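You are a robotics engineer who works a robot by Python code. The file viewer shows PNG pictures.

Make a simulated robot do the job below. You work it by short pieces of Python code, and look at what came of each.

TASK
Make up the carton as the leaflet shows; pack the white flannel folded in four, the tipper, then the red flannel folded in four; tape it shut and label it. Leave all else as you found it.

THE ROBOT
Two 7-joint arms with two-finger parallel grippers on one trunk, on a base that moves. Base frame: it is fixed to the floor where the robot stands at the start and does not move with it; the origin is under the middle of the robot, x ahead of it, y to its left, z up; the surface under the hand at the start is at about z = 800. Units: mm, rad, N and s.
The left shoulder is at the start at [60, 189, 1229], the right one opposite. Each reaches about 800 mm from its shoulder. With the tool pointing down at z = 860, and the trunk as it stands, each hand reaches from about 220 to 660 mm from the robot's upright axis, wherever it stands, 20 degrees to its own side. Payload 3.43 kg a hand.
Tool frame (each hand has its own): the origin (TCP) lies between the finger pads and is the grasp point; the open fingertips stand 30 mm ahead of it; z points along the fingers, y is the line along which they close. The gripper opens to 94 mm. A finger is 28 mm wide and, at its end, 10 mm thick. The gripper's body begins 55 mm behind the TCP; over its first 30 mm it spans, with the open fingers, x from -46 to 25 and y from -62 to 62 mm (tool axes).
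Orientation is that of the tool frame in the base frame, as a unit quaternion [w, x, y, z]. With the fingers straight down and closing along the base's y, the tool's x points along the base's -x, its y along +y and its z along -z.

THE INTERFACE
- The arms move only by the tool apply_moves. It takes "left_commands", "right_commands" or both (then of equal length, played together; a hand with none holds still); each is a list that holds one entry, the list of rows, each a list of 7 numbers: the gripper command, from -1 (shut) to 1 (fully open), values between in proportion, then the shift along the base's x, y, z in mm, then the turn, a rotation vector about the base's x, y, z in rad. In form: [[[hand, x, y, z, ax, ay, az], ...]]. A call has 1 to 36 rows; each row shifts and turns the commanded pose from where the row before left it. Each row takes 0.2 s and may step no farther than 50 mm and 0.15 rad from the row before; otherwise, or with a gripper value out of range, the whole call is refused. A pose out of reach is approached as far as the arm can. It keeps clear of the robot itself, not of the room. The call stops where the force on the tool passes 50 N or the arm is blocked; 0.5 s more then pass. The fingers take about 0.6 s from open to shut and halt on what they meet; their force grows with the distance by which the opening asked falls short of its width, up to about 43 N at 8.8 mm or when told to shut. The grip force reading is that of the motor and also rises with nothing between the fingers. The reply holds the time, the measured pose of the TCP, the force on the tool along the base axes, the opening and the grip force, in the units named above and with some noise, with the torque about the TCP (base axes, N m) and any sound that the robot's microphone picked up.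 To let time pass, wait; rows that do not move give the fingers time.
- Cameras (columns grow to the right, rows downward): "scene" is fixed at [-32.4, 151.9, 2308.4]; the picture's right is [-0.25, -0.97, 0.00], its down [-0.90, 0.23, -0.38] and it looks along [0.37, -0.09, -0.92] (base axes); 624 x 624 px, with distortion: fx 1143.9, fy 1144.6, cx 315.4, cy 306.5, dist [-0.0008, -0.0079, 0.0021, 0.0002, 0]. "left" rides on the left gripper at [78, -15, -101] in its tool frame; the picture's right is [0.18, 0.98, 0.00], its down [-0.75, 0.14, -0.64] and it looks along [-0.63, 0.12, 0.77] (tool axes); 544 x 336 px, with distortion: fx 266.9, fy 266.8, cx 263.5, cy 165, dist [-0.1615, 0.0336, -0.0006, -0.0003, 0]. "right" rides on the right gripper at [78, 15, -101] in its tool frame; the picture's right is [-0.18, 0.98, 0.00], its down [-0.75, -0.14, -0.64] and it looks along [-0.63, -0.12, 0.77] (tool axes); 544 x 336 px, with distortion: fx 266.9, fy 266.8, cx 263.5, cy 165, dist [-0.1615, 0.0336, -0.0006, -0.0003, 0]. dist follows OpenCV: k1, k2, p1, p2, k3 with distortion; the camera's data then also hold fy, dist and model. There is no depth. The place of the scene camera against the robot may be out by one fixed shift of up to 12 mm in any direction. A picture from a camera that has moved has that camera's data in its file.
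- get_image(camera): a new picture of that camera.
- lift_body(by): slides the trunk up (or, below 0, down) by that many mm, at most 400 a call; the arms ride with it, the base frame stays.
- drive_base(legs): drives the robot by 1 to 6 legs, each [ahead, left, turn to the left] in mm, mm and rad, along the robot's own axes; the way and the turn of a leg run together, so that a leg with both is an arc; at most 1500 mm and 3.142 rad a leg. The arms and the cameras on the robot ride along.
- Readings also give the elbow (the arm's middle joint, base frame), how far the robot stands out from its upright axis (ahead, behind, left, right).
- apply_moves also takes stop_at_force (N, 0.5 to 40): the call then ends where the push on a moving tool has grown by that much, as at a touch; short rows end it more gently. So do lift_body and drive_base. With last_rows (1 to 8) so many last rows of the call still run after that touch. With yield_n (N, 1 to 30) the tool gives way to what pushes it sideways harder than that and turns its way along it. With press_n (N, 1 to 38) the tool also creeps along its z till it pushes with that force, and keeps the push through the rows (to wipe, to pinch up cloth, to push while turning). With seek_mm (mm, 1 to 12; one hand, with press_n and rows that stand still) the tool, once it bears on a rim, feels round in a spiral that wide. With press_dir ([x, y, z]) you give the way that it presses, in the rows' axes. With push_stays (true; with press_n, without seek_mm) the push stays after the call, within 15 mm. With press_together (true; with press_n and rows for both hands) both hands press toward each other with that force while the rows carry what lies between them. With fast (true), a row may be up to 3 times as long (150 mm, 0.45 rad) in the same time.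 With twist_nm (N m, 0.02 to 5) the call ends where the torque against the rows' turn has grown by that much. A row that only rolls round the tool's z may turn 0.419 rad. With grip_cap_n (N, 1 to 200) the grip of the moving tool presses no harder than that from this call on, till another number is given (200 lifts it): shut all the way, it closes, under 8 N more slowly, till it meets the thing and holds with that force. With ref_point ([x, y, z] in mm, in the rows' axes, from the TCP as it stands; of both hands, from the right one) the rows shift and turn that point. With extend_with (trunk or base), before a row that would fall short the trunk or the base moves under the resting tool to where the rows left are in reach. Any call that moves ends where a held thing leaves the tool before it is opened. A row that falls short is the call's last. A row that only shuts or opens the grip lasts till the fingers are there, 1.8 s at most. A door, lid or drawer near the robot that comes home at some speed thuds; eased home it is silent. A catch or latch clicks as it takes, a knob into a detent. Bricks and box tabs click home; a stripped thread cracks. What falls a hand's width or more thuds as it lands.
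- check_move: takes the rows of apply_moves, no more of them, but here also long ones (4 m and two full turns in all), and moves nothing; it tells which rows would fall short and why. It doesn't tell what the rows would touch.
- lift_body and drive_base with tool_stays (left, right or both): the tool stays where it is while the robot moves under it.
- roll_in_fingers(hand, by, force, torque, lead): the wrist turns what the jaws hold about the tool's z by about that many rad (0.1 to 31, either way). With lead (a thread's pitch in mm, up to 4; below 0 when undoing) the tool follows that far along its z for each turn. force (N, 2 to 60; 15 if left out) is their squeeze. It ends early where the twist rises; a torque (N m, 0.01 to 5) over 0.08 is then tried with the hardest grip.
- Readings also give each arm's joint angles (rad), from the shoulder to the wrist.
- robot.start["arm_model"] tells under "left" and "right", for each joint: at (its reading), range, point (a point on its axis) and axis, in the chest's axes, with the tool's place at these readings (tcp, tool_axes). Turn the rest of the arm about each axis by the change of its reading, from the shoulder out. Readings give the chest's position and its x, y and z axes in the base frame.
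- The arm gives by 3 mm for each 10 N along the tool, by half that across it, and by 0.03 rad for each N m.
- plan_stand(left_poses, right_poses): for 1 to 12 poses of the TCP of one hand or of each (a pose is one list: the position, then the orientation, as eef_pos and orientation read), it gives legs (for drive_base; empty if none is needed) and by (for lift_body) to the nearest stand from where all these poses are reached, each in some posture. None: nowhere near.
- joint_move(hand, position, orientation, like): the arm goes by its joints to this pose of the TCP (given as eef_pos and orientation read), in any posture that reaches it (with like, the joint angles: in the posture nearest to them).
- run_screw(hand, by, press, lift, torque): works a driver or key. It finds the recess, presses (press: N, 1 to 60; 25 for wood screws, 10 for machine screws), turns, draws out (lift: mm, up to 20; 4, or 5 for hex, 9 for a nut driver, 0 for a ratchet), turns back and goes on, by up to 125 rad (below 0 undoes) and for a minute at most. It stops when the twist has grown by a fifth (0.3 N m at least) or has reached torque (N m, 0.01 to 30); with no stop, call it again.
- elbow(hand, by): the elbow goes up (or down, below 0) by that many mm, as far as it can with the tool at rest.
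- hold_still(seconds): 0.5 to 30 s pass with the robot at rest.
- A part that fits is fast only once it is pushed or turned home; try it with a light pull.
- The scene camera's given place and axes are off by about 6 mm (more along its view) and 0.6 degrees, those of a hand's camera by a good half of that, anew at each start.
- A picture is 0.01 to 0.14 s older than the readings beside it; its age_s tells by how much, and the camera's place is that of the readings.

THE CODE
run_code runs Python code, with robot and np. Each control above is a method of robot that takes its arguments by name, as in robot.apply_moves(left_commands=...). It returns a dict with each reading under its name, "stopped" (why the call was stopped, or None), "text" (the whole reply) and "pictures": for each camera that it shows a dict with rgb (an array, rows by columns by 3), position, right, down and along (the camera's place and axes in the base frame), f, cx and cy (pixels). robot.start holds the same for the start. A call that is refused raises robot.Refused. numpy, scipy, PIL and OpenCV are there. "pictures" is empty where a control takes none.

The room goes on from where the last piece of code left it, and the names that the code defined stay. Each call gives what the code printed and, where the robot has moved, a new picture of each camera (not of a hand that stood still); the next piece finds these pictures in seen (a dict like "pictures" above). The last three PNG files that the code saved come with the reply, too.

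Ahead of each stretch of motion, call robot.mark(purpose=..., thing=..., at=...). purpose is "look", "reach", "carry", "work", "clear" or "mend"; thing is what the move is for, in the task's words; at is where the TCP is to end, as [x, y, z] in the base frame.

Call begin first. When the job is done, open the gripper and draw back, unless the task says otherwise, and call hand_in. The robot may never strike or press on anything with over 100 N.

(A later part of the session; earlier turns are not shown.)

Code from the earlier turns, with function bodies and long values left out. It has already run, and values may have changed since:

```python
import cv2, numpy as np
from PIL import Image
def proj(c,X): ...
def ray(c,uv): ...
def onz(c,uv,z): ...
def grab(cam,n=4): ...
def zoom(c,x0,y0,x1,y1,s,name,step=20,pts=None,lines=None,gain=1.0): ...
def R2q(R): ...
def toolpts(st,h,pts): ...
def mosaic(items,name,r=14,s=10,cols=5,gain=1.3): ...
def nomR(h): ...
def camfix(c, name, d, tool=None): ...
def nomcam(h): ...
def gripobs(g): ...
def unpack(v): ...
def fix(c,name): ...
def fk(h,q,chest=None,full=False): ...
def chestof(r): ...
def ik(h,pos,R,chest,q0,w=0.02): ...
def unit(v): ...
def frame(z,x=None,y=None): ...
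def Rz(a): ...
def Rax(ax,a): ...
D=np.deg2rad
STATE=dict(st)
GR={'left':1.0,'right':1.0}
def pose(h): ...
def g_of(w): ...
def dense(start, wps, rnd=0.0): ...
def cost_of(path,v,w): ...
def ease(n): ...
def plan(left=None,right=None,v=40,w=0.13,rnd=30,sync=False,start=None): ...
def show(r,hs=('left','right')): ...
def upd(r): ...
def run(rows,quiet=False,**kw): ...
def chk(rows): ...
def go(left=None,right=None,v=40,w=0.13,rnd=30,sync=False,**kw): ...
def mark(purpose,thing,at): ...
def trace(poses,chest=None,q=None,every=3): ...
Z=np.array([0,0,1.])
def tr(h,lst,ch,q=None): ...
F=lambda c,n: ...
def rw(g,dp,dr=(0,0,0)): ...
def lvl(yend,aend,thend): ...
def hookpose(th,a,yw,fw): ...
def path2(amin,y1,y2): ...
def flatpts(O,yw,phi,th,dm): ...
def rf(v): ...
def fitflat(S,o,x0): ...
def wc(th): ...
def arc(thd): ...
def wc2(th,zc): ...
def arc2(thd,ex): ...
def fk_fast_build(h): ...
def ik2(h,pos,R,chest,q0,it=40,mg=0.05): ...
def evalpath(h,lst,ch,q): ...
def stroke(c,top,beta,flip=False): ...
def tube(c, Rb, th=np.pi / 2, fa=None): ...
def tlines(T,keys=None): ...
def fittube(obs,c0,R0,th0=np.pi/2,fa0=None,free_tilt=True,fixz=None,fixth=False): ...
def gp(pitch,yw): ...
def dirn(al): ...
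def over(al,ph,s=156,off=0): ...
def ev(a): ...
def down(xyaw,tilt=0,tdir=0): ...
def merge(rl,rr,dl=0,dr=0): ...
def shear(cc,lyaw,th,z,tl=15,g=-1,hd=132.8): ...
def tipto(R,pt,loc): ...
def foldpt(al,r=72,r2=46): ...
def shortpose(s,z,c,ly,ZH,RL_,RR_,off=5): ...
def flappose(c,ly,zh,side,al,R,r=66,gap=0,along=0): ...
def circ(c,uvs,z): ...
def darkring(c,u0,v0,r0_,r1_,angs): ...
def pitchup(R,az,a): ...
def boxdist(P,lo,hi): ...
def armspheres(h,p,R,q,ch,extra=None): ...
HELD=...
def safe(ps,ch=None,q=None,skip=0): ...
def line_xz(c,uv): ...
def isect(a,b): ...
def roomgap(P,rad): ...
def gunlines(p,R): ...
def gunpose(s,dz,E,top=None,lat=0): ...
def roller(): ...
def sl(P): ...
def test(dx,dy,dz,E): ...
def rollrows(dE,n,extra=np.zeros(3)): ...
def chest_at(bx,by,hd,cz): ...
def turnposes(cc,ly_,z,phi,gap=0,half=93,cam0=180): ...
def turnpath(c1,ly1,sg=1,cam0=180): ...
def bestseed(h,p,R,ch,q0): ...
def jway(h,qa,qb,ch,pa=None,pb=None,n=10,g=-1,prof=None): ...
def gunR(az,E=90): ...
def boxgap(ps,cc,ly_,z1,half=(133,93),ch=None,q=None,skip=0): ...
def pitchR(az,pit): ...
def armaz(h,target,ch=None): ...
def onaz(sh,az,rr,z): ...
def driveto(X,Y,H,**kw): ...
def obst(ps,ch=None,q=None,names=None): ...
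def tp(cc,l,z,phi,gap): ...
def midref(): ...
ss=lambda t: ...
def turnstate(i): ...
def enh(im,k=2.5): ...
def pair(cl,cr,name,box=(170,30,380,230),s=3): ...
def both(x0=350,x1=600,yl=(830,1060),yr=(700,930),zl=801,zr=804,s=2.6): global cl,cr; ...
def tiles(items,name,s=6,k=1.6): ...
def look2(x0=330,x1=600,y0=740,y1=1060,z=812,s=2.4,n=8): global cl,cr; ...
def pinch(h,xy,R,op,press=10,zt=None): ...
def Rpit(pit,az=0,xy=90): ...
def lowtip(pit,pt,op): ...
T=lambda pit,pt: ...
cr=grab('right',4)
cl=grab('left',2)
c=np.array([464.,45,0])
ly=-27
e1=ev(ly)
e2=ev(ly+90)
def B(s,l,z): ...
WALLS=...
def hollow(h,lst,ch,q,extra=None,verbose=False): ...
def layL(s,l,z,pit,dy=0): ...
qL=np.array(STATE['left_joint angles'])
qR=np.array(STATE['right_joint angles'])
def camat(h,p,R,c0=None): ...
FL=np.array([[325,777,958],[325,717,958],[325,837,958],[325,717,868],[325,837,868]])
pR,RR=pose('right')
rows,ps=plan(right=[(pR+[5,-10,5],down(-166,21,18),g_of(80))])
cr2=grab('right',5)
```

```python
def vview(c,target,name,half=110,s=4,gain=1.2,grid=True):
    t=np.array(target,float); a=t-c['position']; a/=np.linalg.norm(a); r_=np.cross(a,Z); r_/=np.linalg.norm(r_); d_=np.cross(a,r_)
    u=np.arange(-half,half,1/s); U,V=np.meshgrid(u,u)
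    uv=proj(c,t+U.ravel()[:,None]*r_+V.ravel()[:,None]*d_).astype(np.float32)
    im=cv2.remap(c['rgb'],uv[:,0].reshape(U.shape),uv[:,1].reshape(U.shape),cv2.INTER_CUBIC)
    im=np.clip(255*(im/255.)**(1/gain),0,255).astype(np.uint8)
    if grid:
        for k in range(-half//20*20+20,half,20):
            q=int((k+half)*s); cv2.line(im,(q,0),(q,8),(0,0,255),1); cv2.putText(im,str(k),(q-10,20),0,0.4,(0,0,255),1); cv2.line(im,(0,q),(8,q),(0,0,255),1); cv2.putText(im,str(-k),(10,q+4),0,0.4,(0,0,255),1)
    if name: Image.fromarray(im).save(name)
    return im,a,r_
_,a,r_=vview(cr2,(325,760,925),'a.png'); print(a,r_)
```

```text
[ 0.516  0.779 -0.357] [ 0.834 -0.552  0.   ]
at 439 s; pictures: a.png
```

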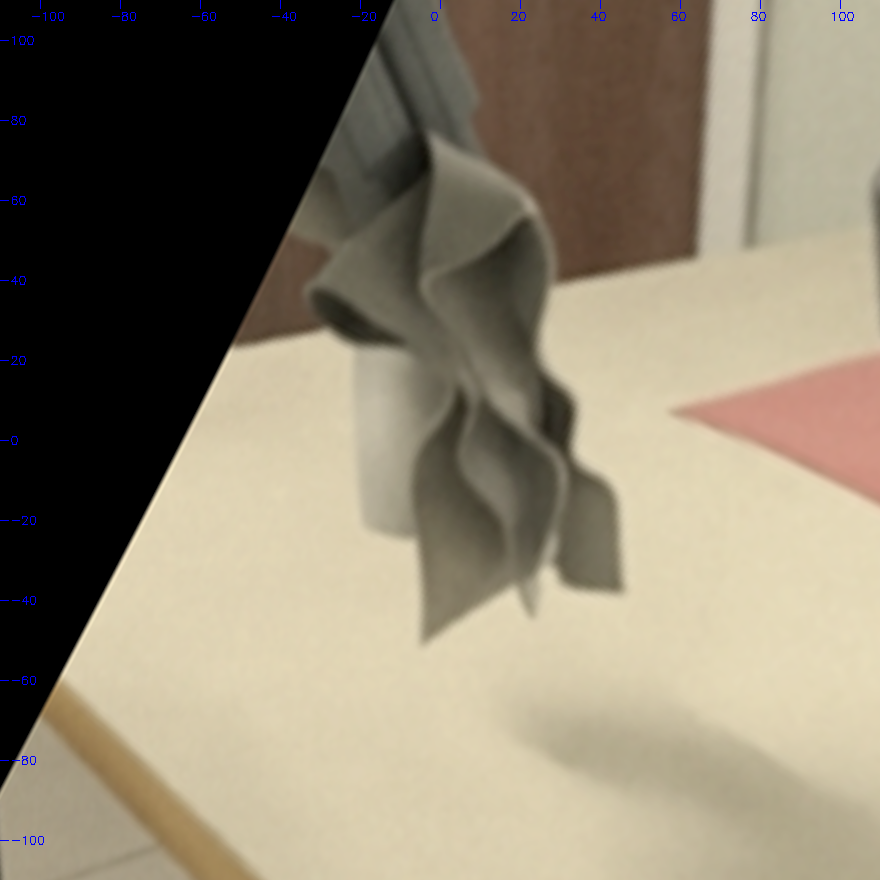

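```python
RT=Rpit(12,0,180); TP=np.array([762,294.5,838.])
qR=np.array(STATE['right_joint angles']); qL=np.array(STATE['left_joint angles'])
for bx,by,cz in[(130,480,1250),(140,480,1240),(120,480,1230)]:
    ch=chest_at(bx,by,0,cz)
    lst=[(np.array([bx+505,by-161,1015+cz-1193]),pose('right')[1]),(TP-RT[:,2]*110,RT),(TP-RT[:,2]*60,RT),(TP,RT)]
    w,Q,PT=evalpath('right',lst,ch,qR); print(w,Q[-1].round(2),PT[-1][[3,5]].round(0).tolist())
    ps={'right':lst,'left':[(np.array([bx+430,by+190,1165]),Rpit(22))]*4}; safe(ps,ch=ch,q={'right':qR,'left':qL}); obst(ps,ch=ch,names=['disp'])
    w,Q,PT=evalpath('left',[(np.array([bx+x,by+190,z]),Rpit(22)) for x,z in((612,1044),(520,1110),(430,1165))],ch,qL); print(w,Q[-1].round(2))
print(STATE['stands out'] if 'stands out' in STATE else [k for k in STATE])
```

```text
0.1981414567782435 [-0.01  1.66 -0.14  0.85 -0.    0.56  0.01] [[507.0, 293.0, 1209.0], [719.0, 294.0, 1038.0]]
gaps {('left', 'shelf'): (82, 0), ('right', 'table'): (3, 3), ('right', 'back'): (-46, 3), ('right', 'shelf'): (9, 1)}
obst {}
0.013002994916367597 [ 0.01 -0.14  0.66  1.88  0.01  0.37 -1.58]
0.1981414567782435 [-0.01  1.57 -0.11  0.98 -0.    0.49  0.01] [[519.0, 293.0, 1223.0], [719.0, 294.0, 1038.0]]
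gaps {('left', 'shelf'): (72, 0), ('right', 'table'): (3, 3), ('right', 'back'): (-46, 3), ('right', 'shelf'): (8, 1)}
obst {}
0.014309113073840668 [ 0.01 -0.16  0.64  1.88  0.01  0.4  -1.58]
0.1981414567782435 [-0.01  1.64 -0.15  0.83 -0.    0.61  0.01] [[498.0, 293.0, 1197.0], [719.0, 294.0, 1038.0]]
gaps {('left', 'shelf'): (92, 0), ('right', 'table'): (3, 3), ('right', 'back'): (-46, 3), ('right', 'shelf'): (13, 1)}
obst {}
0.017825677457091075 [ 0.01 -0.17  0.62  1.87  0.01  0.43 -1.58]
[640.0, 260.0, 290.0, 270.0]
at 439 s; pictures: none, as the robot has not moved
```

```python
bx,by,_=STATE['robot x, y, heading']
mark('carry','white flannel',(130+430,480+190,1110))
rows,ps=plan(left=[((bx+430,by+190,1110),Rpit(22),-1)],v=32); safe(ps); chk(rows); r=run(rows)
ch=chest_at(130,480,0,STATE['chest position'][2])
pR,RR=pose('right'); p0=pR+[130-bx,480-by,0]
_,ps=plan(right=[((700,296,925),RT),((750,294.5,885),RT),(TP,RT)],start={'right':(p0,RR,GR['right'])})
ps['left']=[(np.array([560,670,1110]),Rpit(22))]*len(ps['right']); safe(ps,ch=ch); print(p0)
mark('reach','tipper',(762,294,838))
r=driveto(130,480,0); show(r)
```

```text
gaps {}
8 rows: every row is in reach
t=441.2 stopped: None
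  left [ 131.4  780.7 1110.1] z [ 0.37  0.   -0.93] F [0.9, -0.8, -0.4] T [0.08, 0.12, 0.05] open 6.2 38.4 q [-0.01, -0.12, 0.61, 1.92, -0.01, 0.35, -1.56]
  > left joints allow a turn about the tool's z of: [1.396, -4.538]
  > stops so far: 1
gaps {('left', 'shelf'): (96, 0), ('right', 'table'): (3, 6), ('right', 'back'): (-46, 6), ('right', 'shelf'): (44, 2)}
[ 635.3  319.1 1014.8]
base [126.9, 483.6, 0.007] chest [133.8, 483.7, 1195.8]
t=443.8 stopped: None
  left [ 560.3  671.9 1110. ] z [ 0.37  0.   -0.93] F [1.1, -0.7, -0.7] T [0.07, 0.11, 0.05] open 6.2 38.2 q [-0.01, -0.13, 0.61, 1.92, -0.01, 0.35, -1.56]
  right [ 635.   321.8 1014.7] z [ 0.34  0.12 -0.93] F [0.6, -0.4, 0.0] T [0.06, 0.08, 0.02] open 80.5 0.1 q [-0.0, 0.5, 0.26, 1.88, 0.62, 0.19, -0.84]
  > stops so far: 1
at 444 s; pictures: scene, right, left
```

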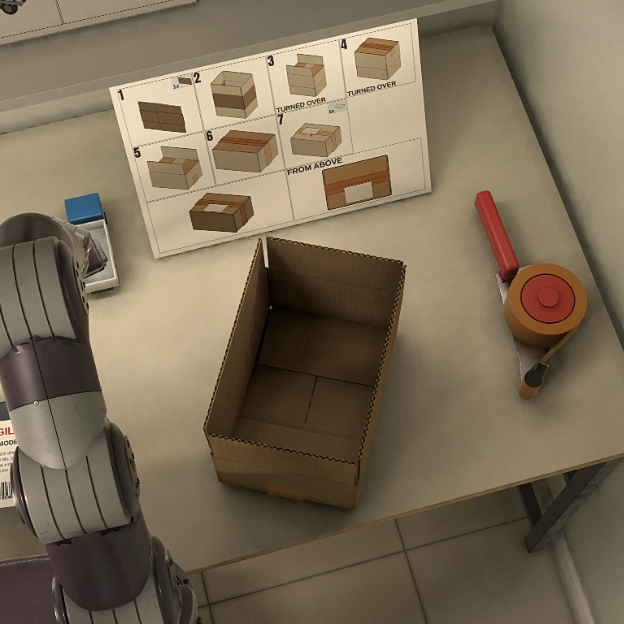

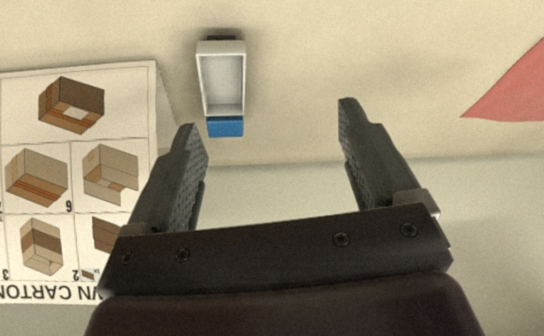

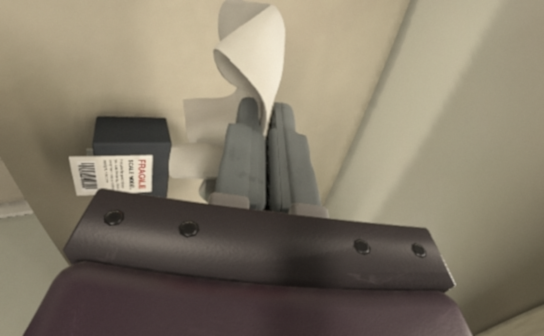

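```python
cr3=grab('right',4); c3=F(cr3,'right')
L=[]
for z,x0,x1 in((845,695,790),(852,795,831)):
    Q=[np.array([x0,269,z]),np.array([x1,269,z]),np.array([x1,320,z]),np.array([x0,320,z])]; L+=[(Q[i],Q[(i+1)%4]) for i in range(4)]
zoom(c3,180,20,270,150,8,'a.png',step=10,lines=L)
```

```text
at 447 s; pictures: a.png
```

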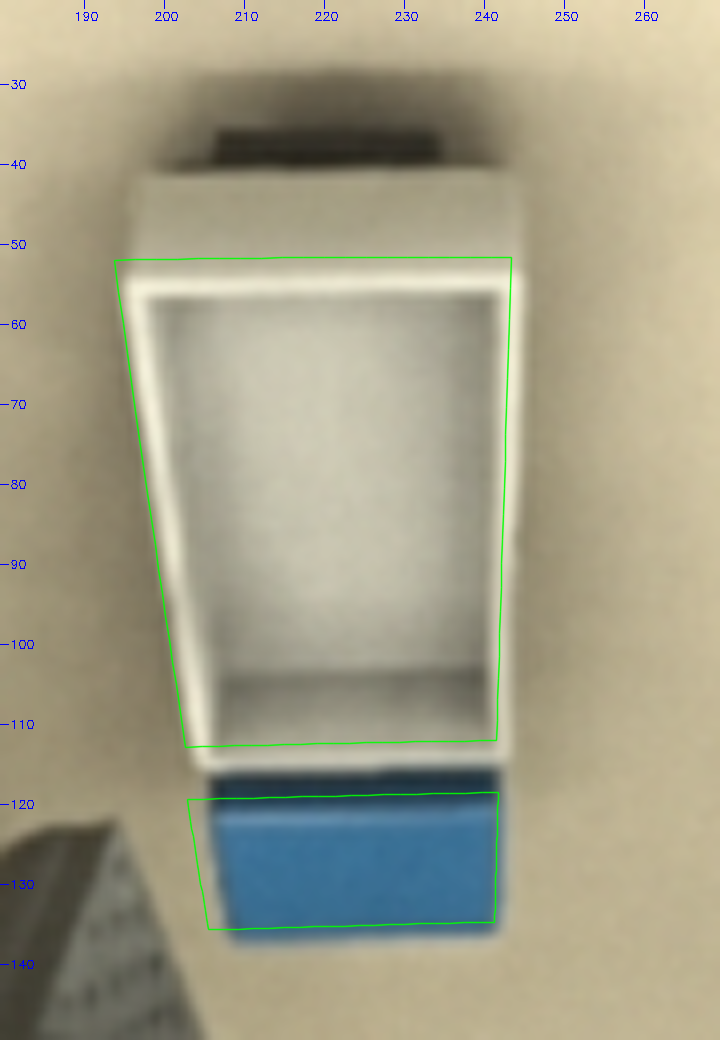

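```python
RT=Rpit(14,0,180); TP=np.array([786,296,842.])
mark('reach','tipper',TP)
rows,ps=plan(right=[((712,298,930),RT,g_of(76)),(TP-RT[:,2]*45,RT,g_of(74)),(TP,RT,g_of(74))],v=32); safe(ps); chk(rows)
r=run(rows)
```

```text
gaps {('right', 'table'): (7, 8), ('right', 'back'): (-69, 8), ('right', 'shelf'): (38, 5)}
9 rows: every row is in reach
t=449.4 stopped: None
  right [784.  297.  842.4] z [ 0.25 -0.   -0.97] F [0.3, -0.5, 0.1] T [0.08, 0.05, 0.02] open 74.5 0.1 q [0.0, 1.49, -0.08, 0.91, -0.01, 0.58, 0.01]
  > right joints allow a turn about the tool's z of: [2.967, -2.967]
  > stops so far: 1
at 449 s; pictures: scene, right
```

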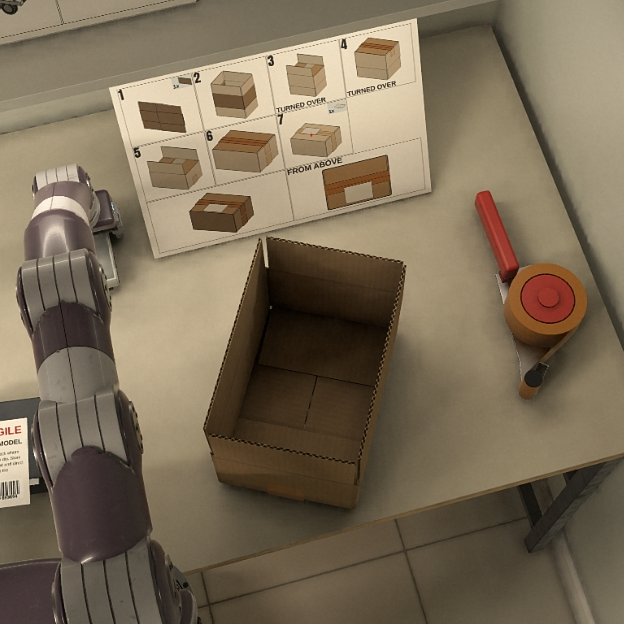

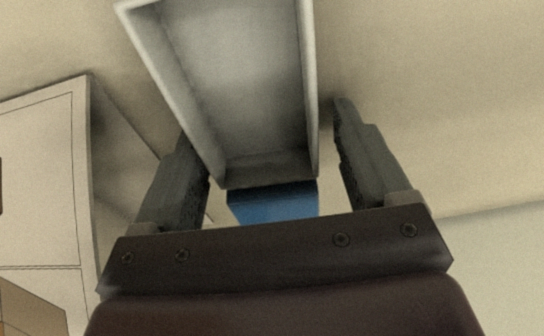

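```python
c4=F(seen['right'],'right')
for uv in[(218,178),(318,176),(113,5),(226,191),(317,182)]: print(onz(c4,uv,845).round(1))
r=run({'right':[rw(-1,[0,0,0])]*2},grip_cap_n=14)
mark('carry','tipper',(760,296,885))
r=go(right=[(pose('right')[0]+[-4,0,25],None,-1)],v=14)
```

```text
[787.1 269.8 845. ]
[797.4 320.4 845. ]
[698.5 267.2 845. ]
[800.5 270.  845. ]
[803.2 319.8 845. ]
t=454.1 stopped: None
  right [784.4 296.4 842.1] z [ 0.24 -0.   -0.97] F [0.1, -0.1, 0.3] T [0.04, 0.11, 0.0] open 56.2 11.8 q [0.0, 1.5, -0.08, 0.9, -0.01, 0.59, 0.01]
  > right joints allow a turn about the tool's z of: [2.967, -2.967]
  > stops so far: 1
t=455.1 stopped: None
  right [780.5 296.6 867.2] z [ 0.24 -0.   -0.97] F [0.3, -0.6, -1.1] T [0.1, 0.05, 0.01] open 56.2 11.5 q [0.0, 1.4, -0.06, 1.0, -0.01, 0.57, 0.01]
  > right joints allow a turn about the tool's z of: [2.967, -2.967]
  > stops so far: 1
at 455 s; pictures: scene, right
```

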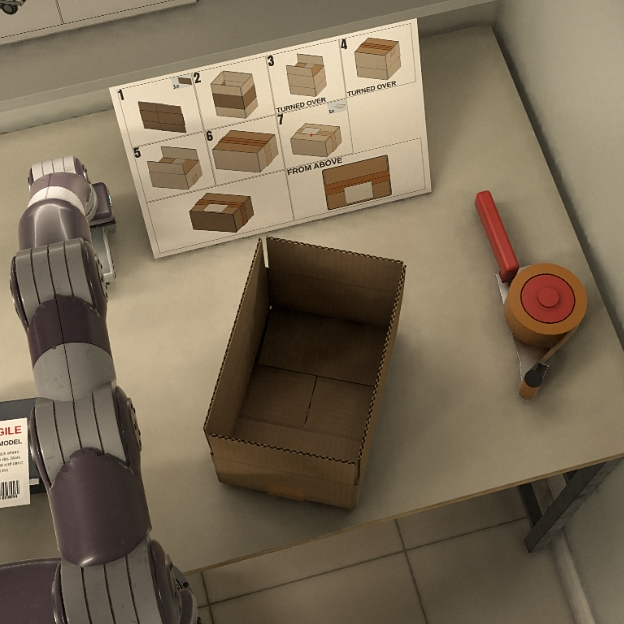

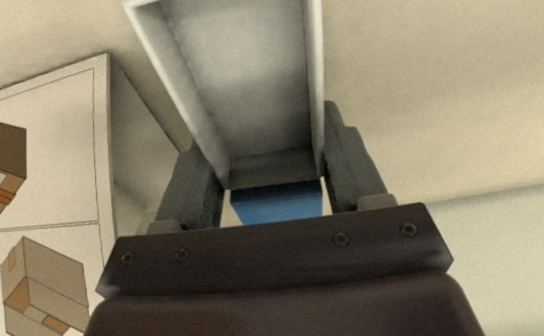

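```python
bx,by,hd=STATE['robot x, y, heading']
TIP=np.array([[x,y,z] for x in(-90,48) for y in(-28,28) for z in(-40,10)],float)@RT  # tipper corners in tool frame
HELD['right']=np.hstack([TIP,np.full((8,1),2.)])
mark('carry','tipper',(480,-200,1120))
rows,ps=plan(right=[((735,296,915),RT,-1),((bx+420,by-230,1060),RT,-1)],v=38); safe(ps); chk(rows); r=run(rows)
cr4=r['pictures']['right'] if r['pictures'] else grab('right',1)
Image.fromarray(grab('right',2)['rgb']).save('a.png')
```

```text
gaps {('right', 'table'): (39, 0), ('right', 'back'): (-67, 0), ('right', 'shelf'): (38, 2), ('right', 'disp'): (96, 3)}
10 rows: every row is in reach
t=457.9 stopped: None
  right [ 547.1  255.8 1059.8] z [ 0.24  0.01 -0.97] F [0.3, -0.4, -1.3] T [0.06, 0.04, 0.01] open 56.2 12.0 q [0.14, 0.28, 0.16, 2.17, 0.14, 0.28, -0.26]
  > right joints allow a turn about the tool's z of: [3.142, -2.793]
  > stops so far: 1
at 458 s; pictures: scene, right, a.png
```

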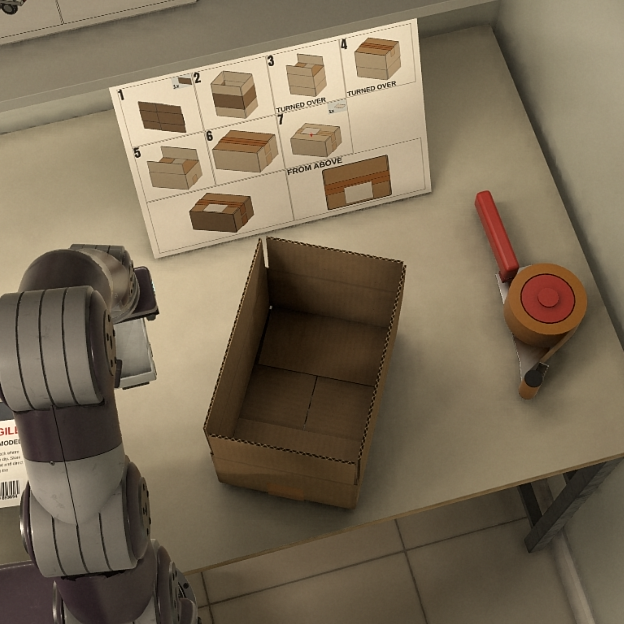

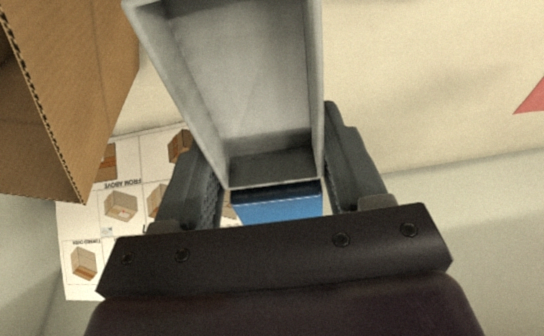

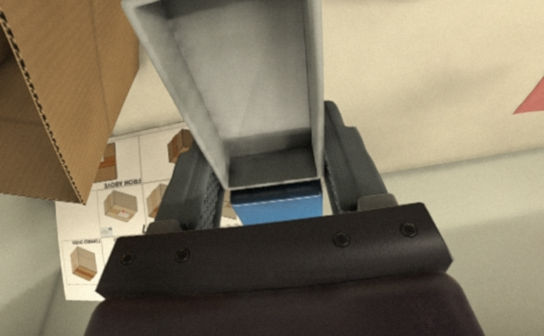

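```python
def layL(s,l,z,pit,roll=6):
    R=Rax(e1,D(roll))@Rax(e2,-D(pit))@down(ly+90); return (tipto(R,B(s,l,z),[0,0,30]),R,-1)
LAY=[layL(70,-8,1150,18),layL(88,-8,1030,20),layL(92,-8,930,20),layL(90,-8,900,20),layL(50,-8,886,18),layL(14,-8,862,15),layL(-8,-8,836,13),layL(-18,-8,812,12)]
qL=np.array(STATE['left_joint angles']); qR=np.array(STATE['right_joint angles'])
b0=np.array(STATE['robot x, y, heading']); 
for bx,by,cz in[(30,10,1256),(50,10,1256),(70,0,1256),(50,10,1290),(0,30,1256)]:
    ch=chest_at(bx,by,0,cz); dl=np.array([bx-b0[0],by-b0[1],cz-1196])
    _,ps=plan(left=LAY,start={'left':(pose('left')[0]+dl,pose('left')[1],-1)},v=30)
    w,Q,PT=evalpath('left',[p[:2] for p in ps['left']],ch,qL); print((bx,by,cz),round(w,1),'J5',Q[::2,4].round(1),'J6',Q[::2,5].round(2))
    print(hollow('left',ps['left'],ch,qL)[0])
    ps['right']=[(pose('right')[0]+dl,pose('right')[1])]*len(ps['left']); safe(ps,ch=ch)
```

```text
(30, 10, 1256) 0.1 J5 [-0.  -0.1 -0.2 -0.2 -0.2 -0.3 -0.5 -0.6 -0.8 -0.8 -0.9] J6 [0.37 0.43 0.5  0.57 0.44 0.31 0.22 0.17 0.14 0.14 0.13]
{'near': (12, 20, 11), 'far': (4, 14, 16), 'left': (6, 20, 26), 'right': (7, 20, 11)}
gaps {('left', 'table'): (5, 20), ('left', 'shelf'): (118, 7), 'arms': (101, 9)}
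(50, 10, 1256) 0.1 J5 [-0.  -0.1 -0.2 -0.2 -0.3 -0.4 -0.6 -0.7 -0.8 -0.9 -0.9] J6 [0.37 0.42 0.49 0.55 0.41 0.28 0.19 0.16 0.14 0.14 0.13]
{'near': (12, 20, 11), 'far': (4, 14, 16), 'left': (6, 20, 26), 'right': (7, 20, 11)}
gaps {('left', 'table'): (5, 20), ('left', 'shelf'): (118, 7), 'arms': (94, 9)}
(70, 0, 1256) 0.2 J5 [-0.  -0.1 -0.2 -0.2 -0.3 -0.5 -0.7 -0.8 -0.9 -1. ] J6 [0.37 0.42 0.49 0.48 0.32 0.21 0.16 0.14 0.13 0.13]
{'near': (12, 19, 11), 'far': (3, 13, 16), 'left': (6, 19, 26), 'right': (7, 19, 11)}
gaps {('left', 'table'): (5, 19), ('left', 'shelf'): (118, 6), ('right', 'wall'): (119, 19), 'arms': (102, 8)}
(50, 10, 1290) 0.1 J5 [-0.  -0.1 -0.2 -0.2 -0.3 -0.5 -0.7 -0.8 -0.9 -0.9 -0.9] J6 [0.36 0.38 0.42 0.46 0.33 0.22 0.17 0.15 0.14 0.13 0.13]
{'near': (12, 20, 11), 'far': (4, 14, 16), 'left': (6, 20, 26), 'right': (7, 20, 11)}
gaps {('left', 'table'): (5, 20), ('left', 'shelf'): (118, 7), 'arms': (95, 8)}
(0, 30, 1256) 0.1 J5 [-0.  -0.1 -0.2 -0.2 -0.2 -0.2 -0.3 -0.4 -0.5 -0.7 -0.7] J6 [0.37 0.43 0.51 0.61 0.59 0.45 0.34 0.26 0.2  0.17 0.15]
{'near': (12, 21, 11), 'far': (4, 15, 16), 'left': (6, 21, 26), 'right': (7, 21, 11)}
gaps {('left', 'table'): (5, 21), ('left', 'shelf'): (118, 8), 'arms': (99, 13)}
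at 458 s; pictures: none, as the robot has not moved
```

```python
mark('carry','white flannel',(443,208,1172))
r=upd(robot.lift_body(by=62)); r=driveto(10,20,0); show(r)
```

```text
base [10.1, 20.1, -0.002] chest [10.4, 21.4, 1258.7]
t=462.9 stopped: None
  left [ 441.   206.8 1171.4] z [ 0.37 -0.   -0.93] F [0.9, -0.5, -0.9] T [0.04, 0.07, 0.04] open 6.2 38.2 q [-0.01, -0.13, 0.63, 1.9, -0.01, 0.36, -1.56]
  right [ 427.  -210.  1122.4] z [ 0.24  0.   -0.97] F [0.2, -0.2, -1.2] T [0.06, 0.02, 0.02] open 56.2 11.8 q [0.14, 0.32, 0.11, 2.2, 0.14, 0.28, -0.26]
  > stops so far: 1
at 463 s; pictures: scene, right, left
```

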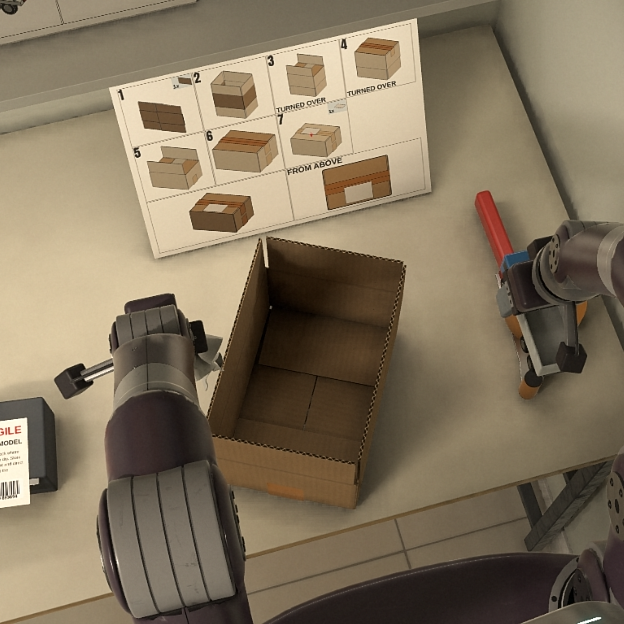

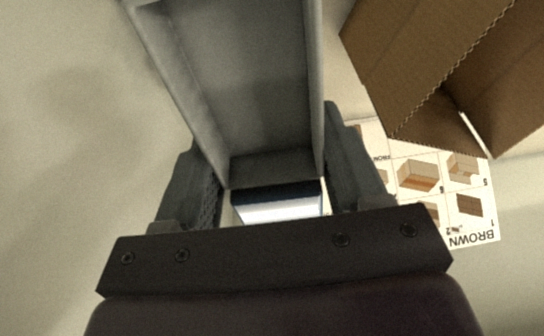

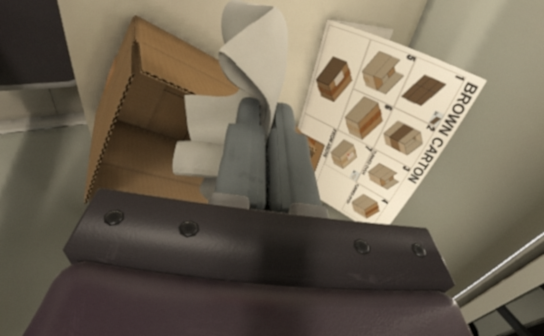

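```python
mark('carry','white flannel',LAY[-1][0])
rows,ps=plan(left=[layL(60,-4,1145,19),layL(84,-8,1050,20)],v=32); safe(ps); chk(rows); r=run(rows)
cl=grab('left',4); clf=F(cl,'left')
def boxlines(z=1025):
    Q=[B(s,l,z) for s,l in((-128.5,-88.5),(128.5,-88.5),(128.5,88.5),(-128.5,88.5))]; return [(Q[i],Q[(i+1)%4]) for i in range(4)]
zoom(clf,0,0,544,336,2,'a.png',step=40,lines=boxlines()+boxlines(806)+boxlines(935),gain=1.3)
```

```text
gaps {'arms': (103, 9)}
11 rows: every row is in reach
t=466.6 stopped: None
  left [ 524.3    0.2 1079.2] z [ 0.35 -0.06 -0.93] F [0.9, -0.3, -0.7] T [0.0, 0.11, 0.05] open 6.2 38.2 q [-0.47, 0.48, 0.53, 1.42, -0.28, 0.37, -1.34]
  > left joints allow a turn about the tool's z of: [1.571, -4.363]
  > stops so far: 1
at 467 s; pictures: scene, left, a.png
```

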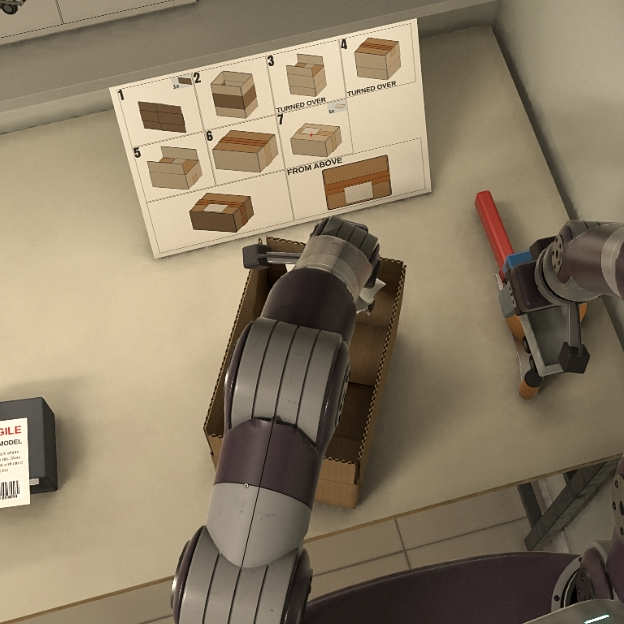

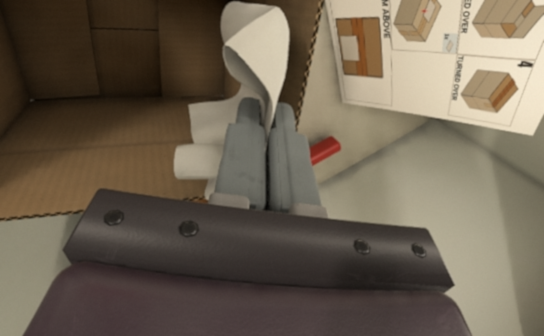

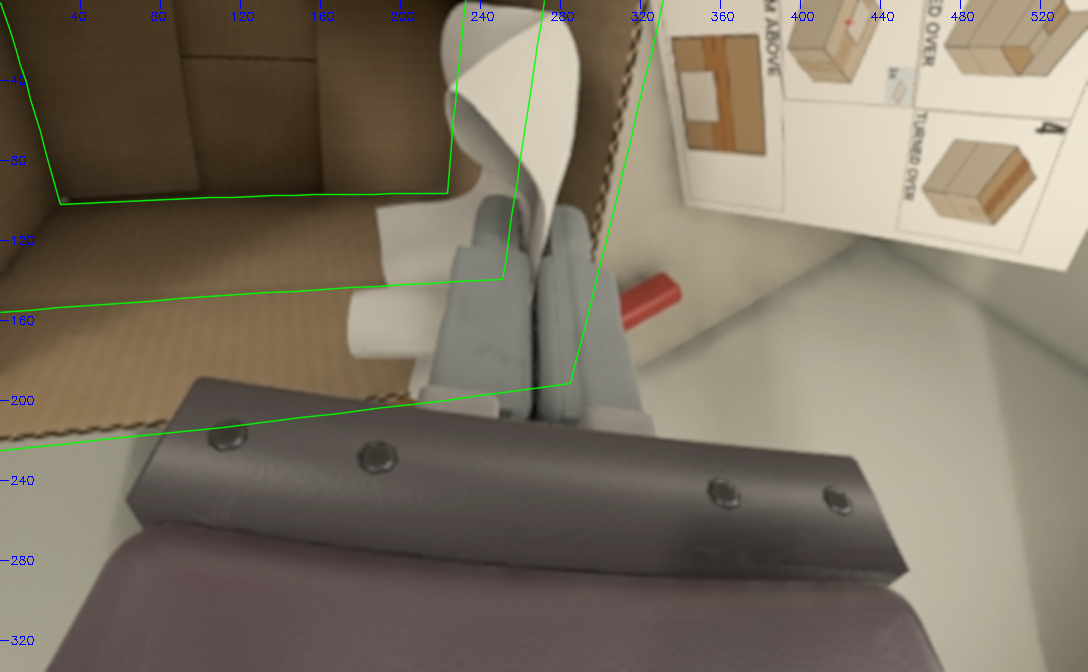

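```python
cs=grab('scene',3); csf=F(cs,'scene'); p,R=pose('left')
zoom(csf,225,200,410,320,5,'a.png',pts=[p+R@np.array(v) for v in([78,-15,-101],[100,-15,-101],[100,-15,-135],[0,0,-205])],gain=1.4)
for uv in[(244,246),(244,267),(264,245),(264,266)]:
    X=onz(csf,uv,1190); print(((X-p)@R).round(0),((X-c)@Rz(D(ly))).round(0))
for uv in[(99,189),(428,229),(64,249),(454,286)]:
    for zt in(-55,):
        d=ray(clf,uv)@R; o=(clf['position']-p)@R; t=(25-o[0])/d[0]; print(uv,(o+t*d).round(0))
```

```text
[ 101.   -4. -108.] [  33.   77. 1190.]
[  95.  -27. -117.] [   8.   71. 1190.]
[  81.    2. -108.] [  39.   56. 1190.]
[  75.  -20. -117.] [  14.   50. 1190.]
(99, 189) [ 25. -44. -55.]
(428, 229) [ 25.  45. -56.]
(64, 249) [ 25. -44. -73.]
(454, 286) [ 25.  44. -73.]
at 467 s; pictures: a.png
```

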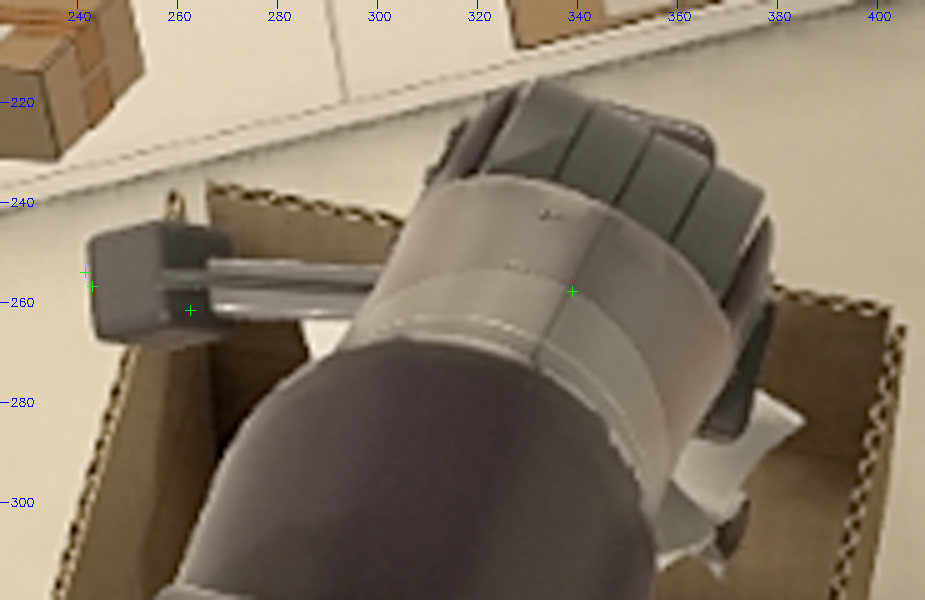

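```python
rows,ps=plan(left=[layL(90,-8,990,21),layL(92,-8,930,21),layL(88,-8,900,21),layL(62,-8,888,19)],v=26,rnd=15); safe(ps); chk(rows); r=run(rows)
cl=grab('left',4); clf=F(cl,'left')
zoom(clf,0,0,544,240,2,'a.png',step=40,lines=boxlines(804),gain=1.3)
```

```text
gaps {('left', 'table'): (80, 7), 'arms': (108, 0)}
8 rows: every row is in reach
t=469.0 stopped: None
  left [504.8  11.9 915.9] z [ 0.34 -0.06 -0.94] F [0.8, -0.2, -0.6] T [-0.01, 0.1, 0.04] open 6.2 38.4 q [-0.46, 0.7, 0.92, 1.07, -0.7, 0.15, -0.92]
  > left joints allow a turn about the tool's z of: [3.665, -4.363]
  > stops so far: 1
at 470 s; pictures: scene, left, a.png
```

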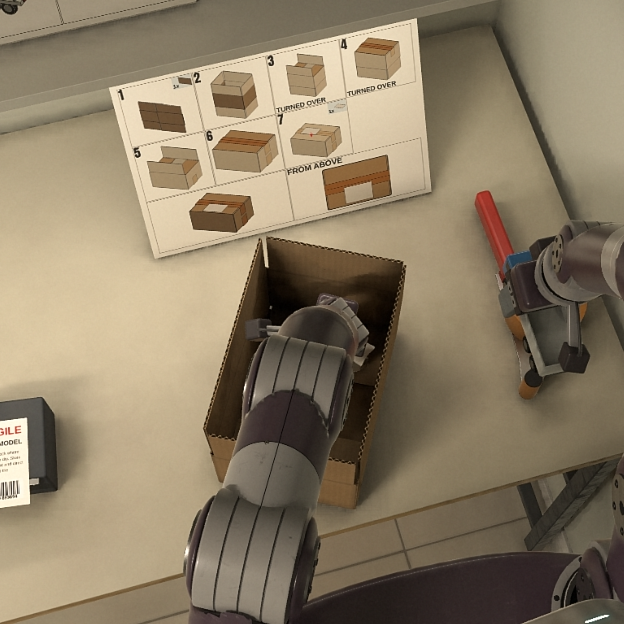

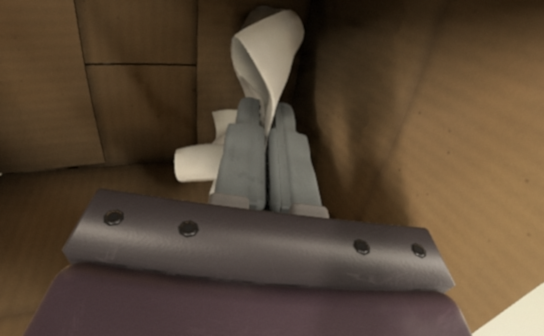

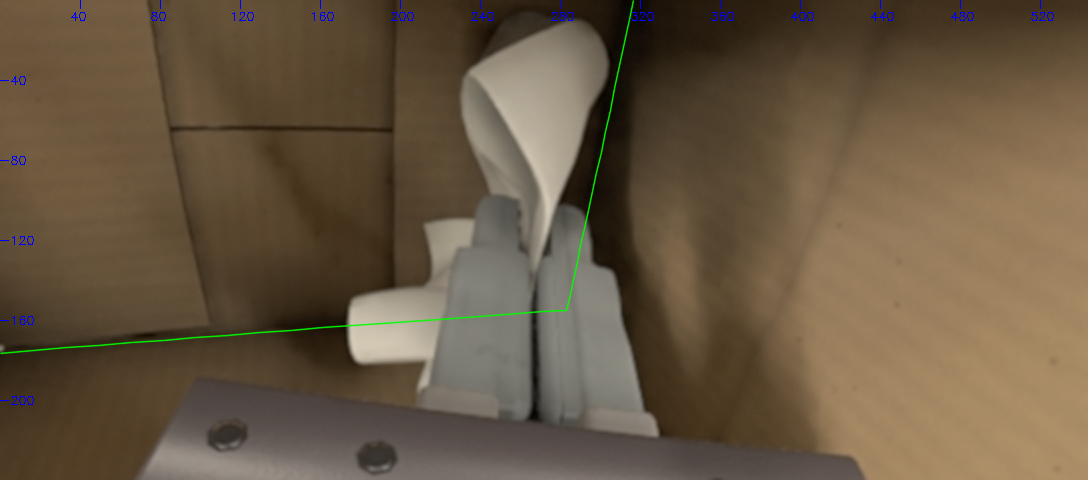

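```python
rows,ps=plan(left=[layL(30,-8,876,17),layL(2,-8,854,15),layL(-14,-8,832,13)],v=18,rnd=15); print(hollow('left',ps['left'],chestof(STATE),STATE['left_joint angles'])[0]); chk(rows); r=run(rows)
cl=grab('left',4); clf=F(cl,'left')
zoom(clf,100,0,544,240,2,'a.png',step=40,gain=1.3)
```

```text
{'near': (19, 6, 11), 'far': (39, 0, 20), 'left': (5, 0, 26), 'right': (14, 5, 12)}
7 rows: every row is in reach
t=471.9 stopped: None
  left [441.3  44.4 860.9] z [ 0.25 -0.01 -0.97] F [0.4, -0.2, -0.2] T [-0.02, 0.04, 0.03] open 6.2 38.4 q [-0.46, 0.66, 1.21, 0.95, -0.82, 0.14, -0.79]
  > left joints allow a turn about the tool's z of: [4.014, -4.363]
  > stops so far: 1
at 472 s; pictures: scene, left, a.png
```

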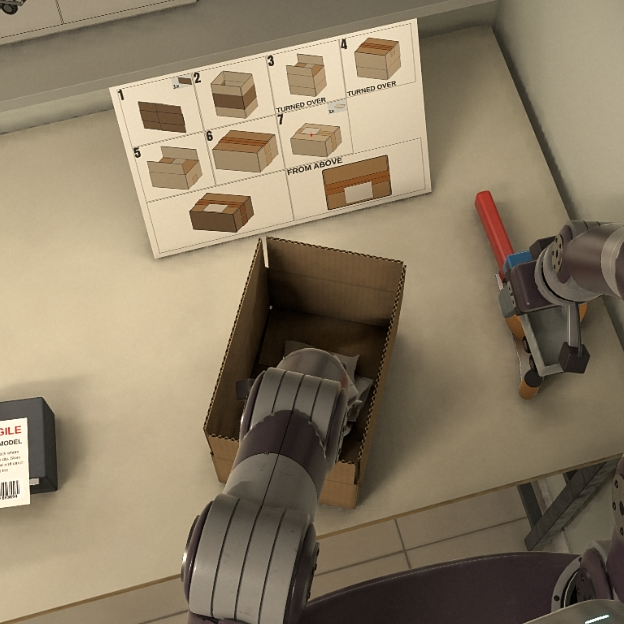

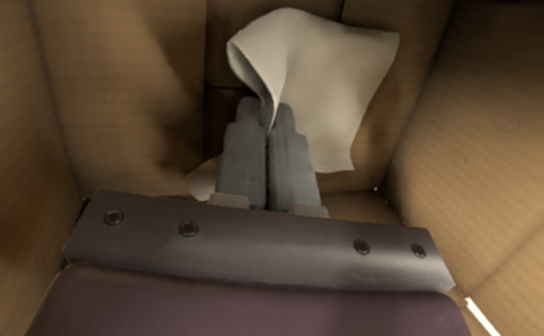

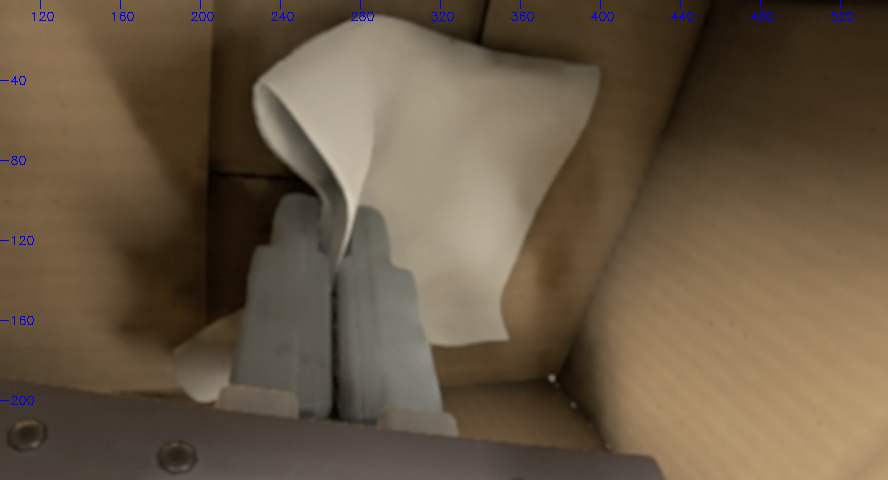

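```python
rows,ps=plan(left=[layL(-25,-8,817,12)],v=12); r=run(rows,quiet=True)
mark('clear','white flannel',B(-30,-8,930))
g=g_of(34)
wp=[layL(-27,-8,818,12)[:2]+(g,),layL(-44,-8,830,7)[:2]+(g,),layL(-46,-8,850,6)[:2]+(g,),layL(-30,-8,910,10)[:2]+(g,)]
r1=[rw(g,[0,0,0])]*2; rows,ps=plan(left=wp,v=18,rnd=10,start={'left':(*pose('left'),g)}); print(hollow('left',ps['left'],chestof(STATE),STATE['left_joint angles'])[0])
rows={'left':r1+rows['left']}; chk(rows); r=run(rows)
cl=grab('left',4); clf=F(cl,'left')
zoom(clf,100,0,544,240,2,'a.png',step=40,gain=1.3)
```

```text
{'near': (4, 1, 15), 'far': (108, 6, 20), 'left': (6, 0, 26), 'right': (12, 0, 11)}
9 rows: every row is in reach
t=478.3 stopped: None
  left [427.4  51.3 939.7] z [ 0.2   0.01 -0.98] F [1.4, -0.1, -0.2] T [0.0, 0.17, 0.01] open 34.2 0.1 q [-0.46, 0.5, 0.92, 1.42, -0.64, 0.17, -0.96]
  > left joints allow a turn about the tool's z of: [3.316, -4.363]
  > stops so far: 1
at 478 s; pictures: scene, left, a.png
```

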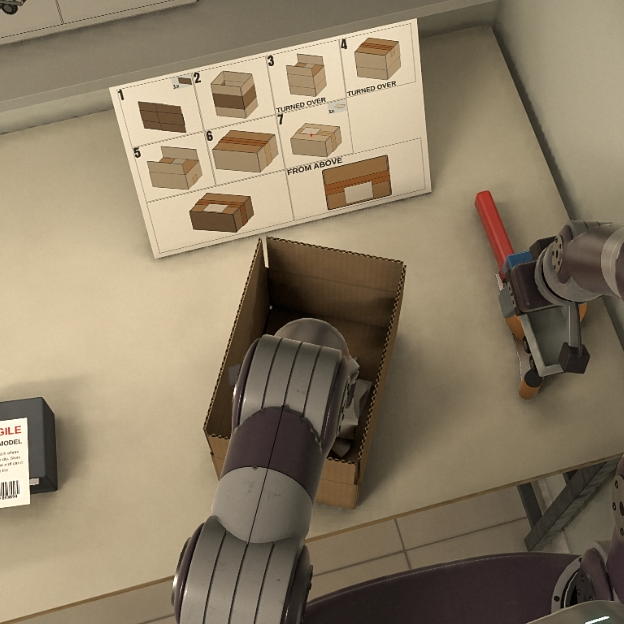

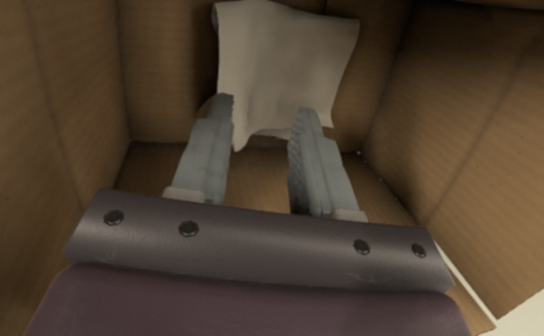

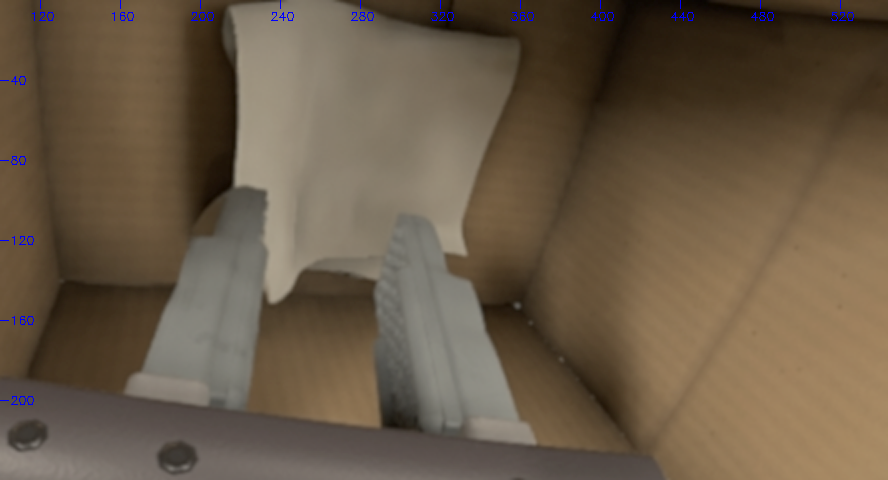

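```python
mark('clear','white flannel',(420,270,1090))
rows,ps=plan(left=[layL(-25,-4,1050,10)[:2]+(g,),((420,270,1095),down(90,8,0),g_of(30))],v=40,rnd=35); print(hollow('left',ps['left'],chestof(STATE),STATE['left_joint angles'])[0]); safe(ps); chk(rows); r=run(rows)
cs=grab('scene',6); csf=F(cs,'scene')
zoom(cs,220,300,400,470,6,'a.png',gain=1.5)
```

```text
{'near': (15, 0, 15), 'far': (107, 0, 16), 'left': (27, 5, 24), 'right': (20, 0, 15)}
gaps {}
10 rows: every row is in reach
t=481.5 stopped: None
  left [ 420.7  269.8 1094. ] z [ 0.14 -0.   -0.99] F [0.6, 0.2, -0.4] T [-0.04, 0.07, 0.01] open 31.2 0.1 q [0.19, 0.2, 0.51, 1.9, 0.08, 0.4, -1.83]
  > left joints allow a turn about the tool's z of: [1.047, -4.712]
  > stops so far: 1
at 481 s; pictures: scene, left, a.png
```

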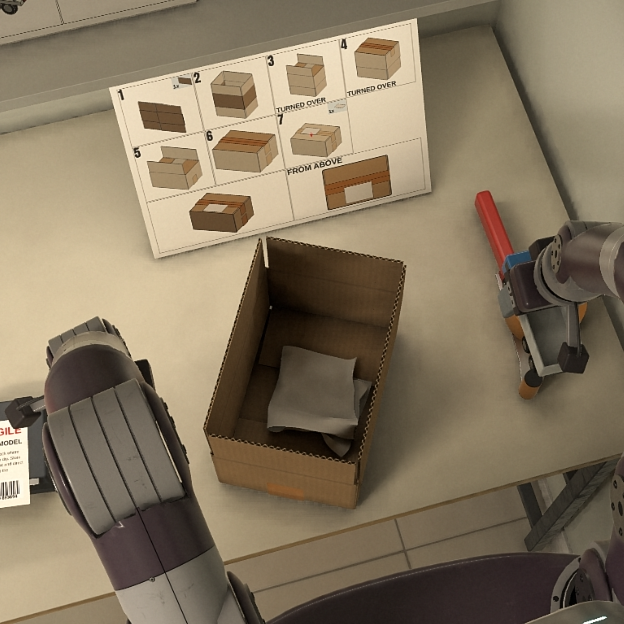

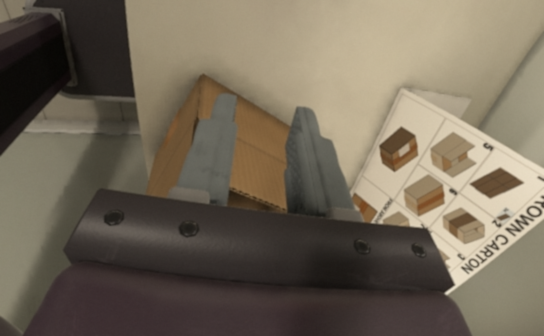

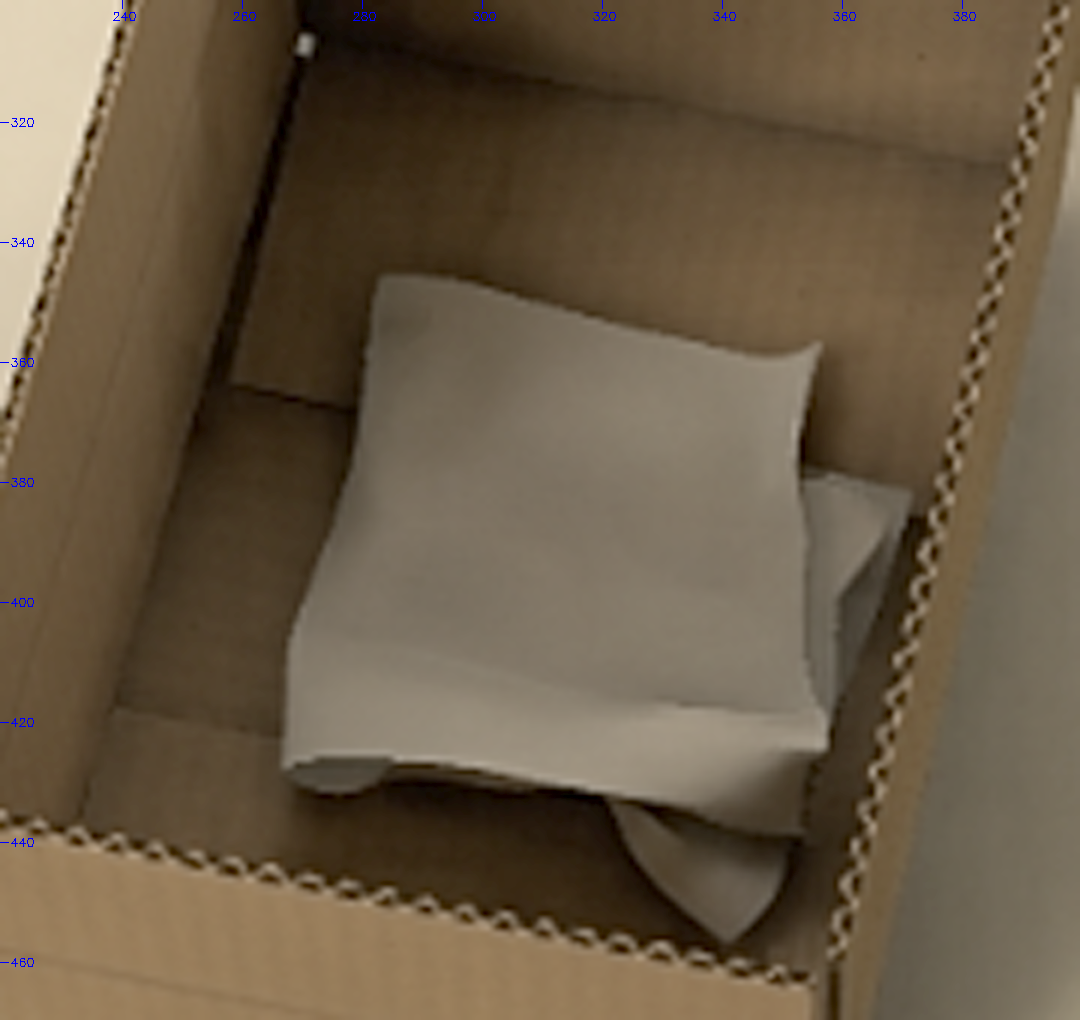

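```python
def boxortho(cam,z,s0,s1,l0,l1,k=4,name='a.png',gain=1.5,grid=20):
    S=np.arange(s1,s0,-1/k); Lr=np.arange(l1,l0,-1/k); LL,SS=np.meshgrid(Lr,S)
    uv=proj(cam,c+SS.ravel()[:,None]*e1+LL.ravel()[:,None]*e2+z*Z).astype(np.float32)
    im=cv2.remap(cam['rgb'],uv[:,0].reshape(SS.shape),uv[:,1].reshape(SS.shape),cv2.INTER_CUBIC); im=np.clip(255*(im/255.)**(1/gain),0,255).astype(np.uint8)
    for s in range(int(np.ceil(s0/grid))*grid,int(s1),grid):
        q=int((s1-s)*k); cv2.line(im,(0,q),(10,q),(0,255,255),1); cv2.putText(im,str(s),(12,q+4),0,0.45,(0,255,255),1)
    for l in range(int(np.ceil(l0/grid))*grid,int(l1),grid):
        q=int((l1-l)*k); cv2.line(im,(q,0),(q,10),(0,255,255),1); cv2.putText(im,str(l),(q-10,24),0,0.45,(0,255,255),1)
    if name: Image.fromarray(im).save(name)
    return im
boxortho(csf,810,-110,110,-110,110); boxortho(clf,810,-110,110,-110,110,name='b.png',gain=1.2);
```

```text
at 481 s; pictures: a.png, b.png
```

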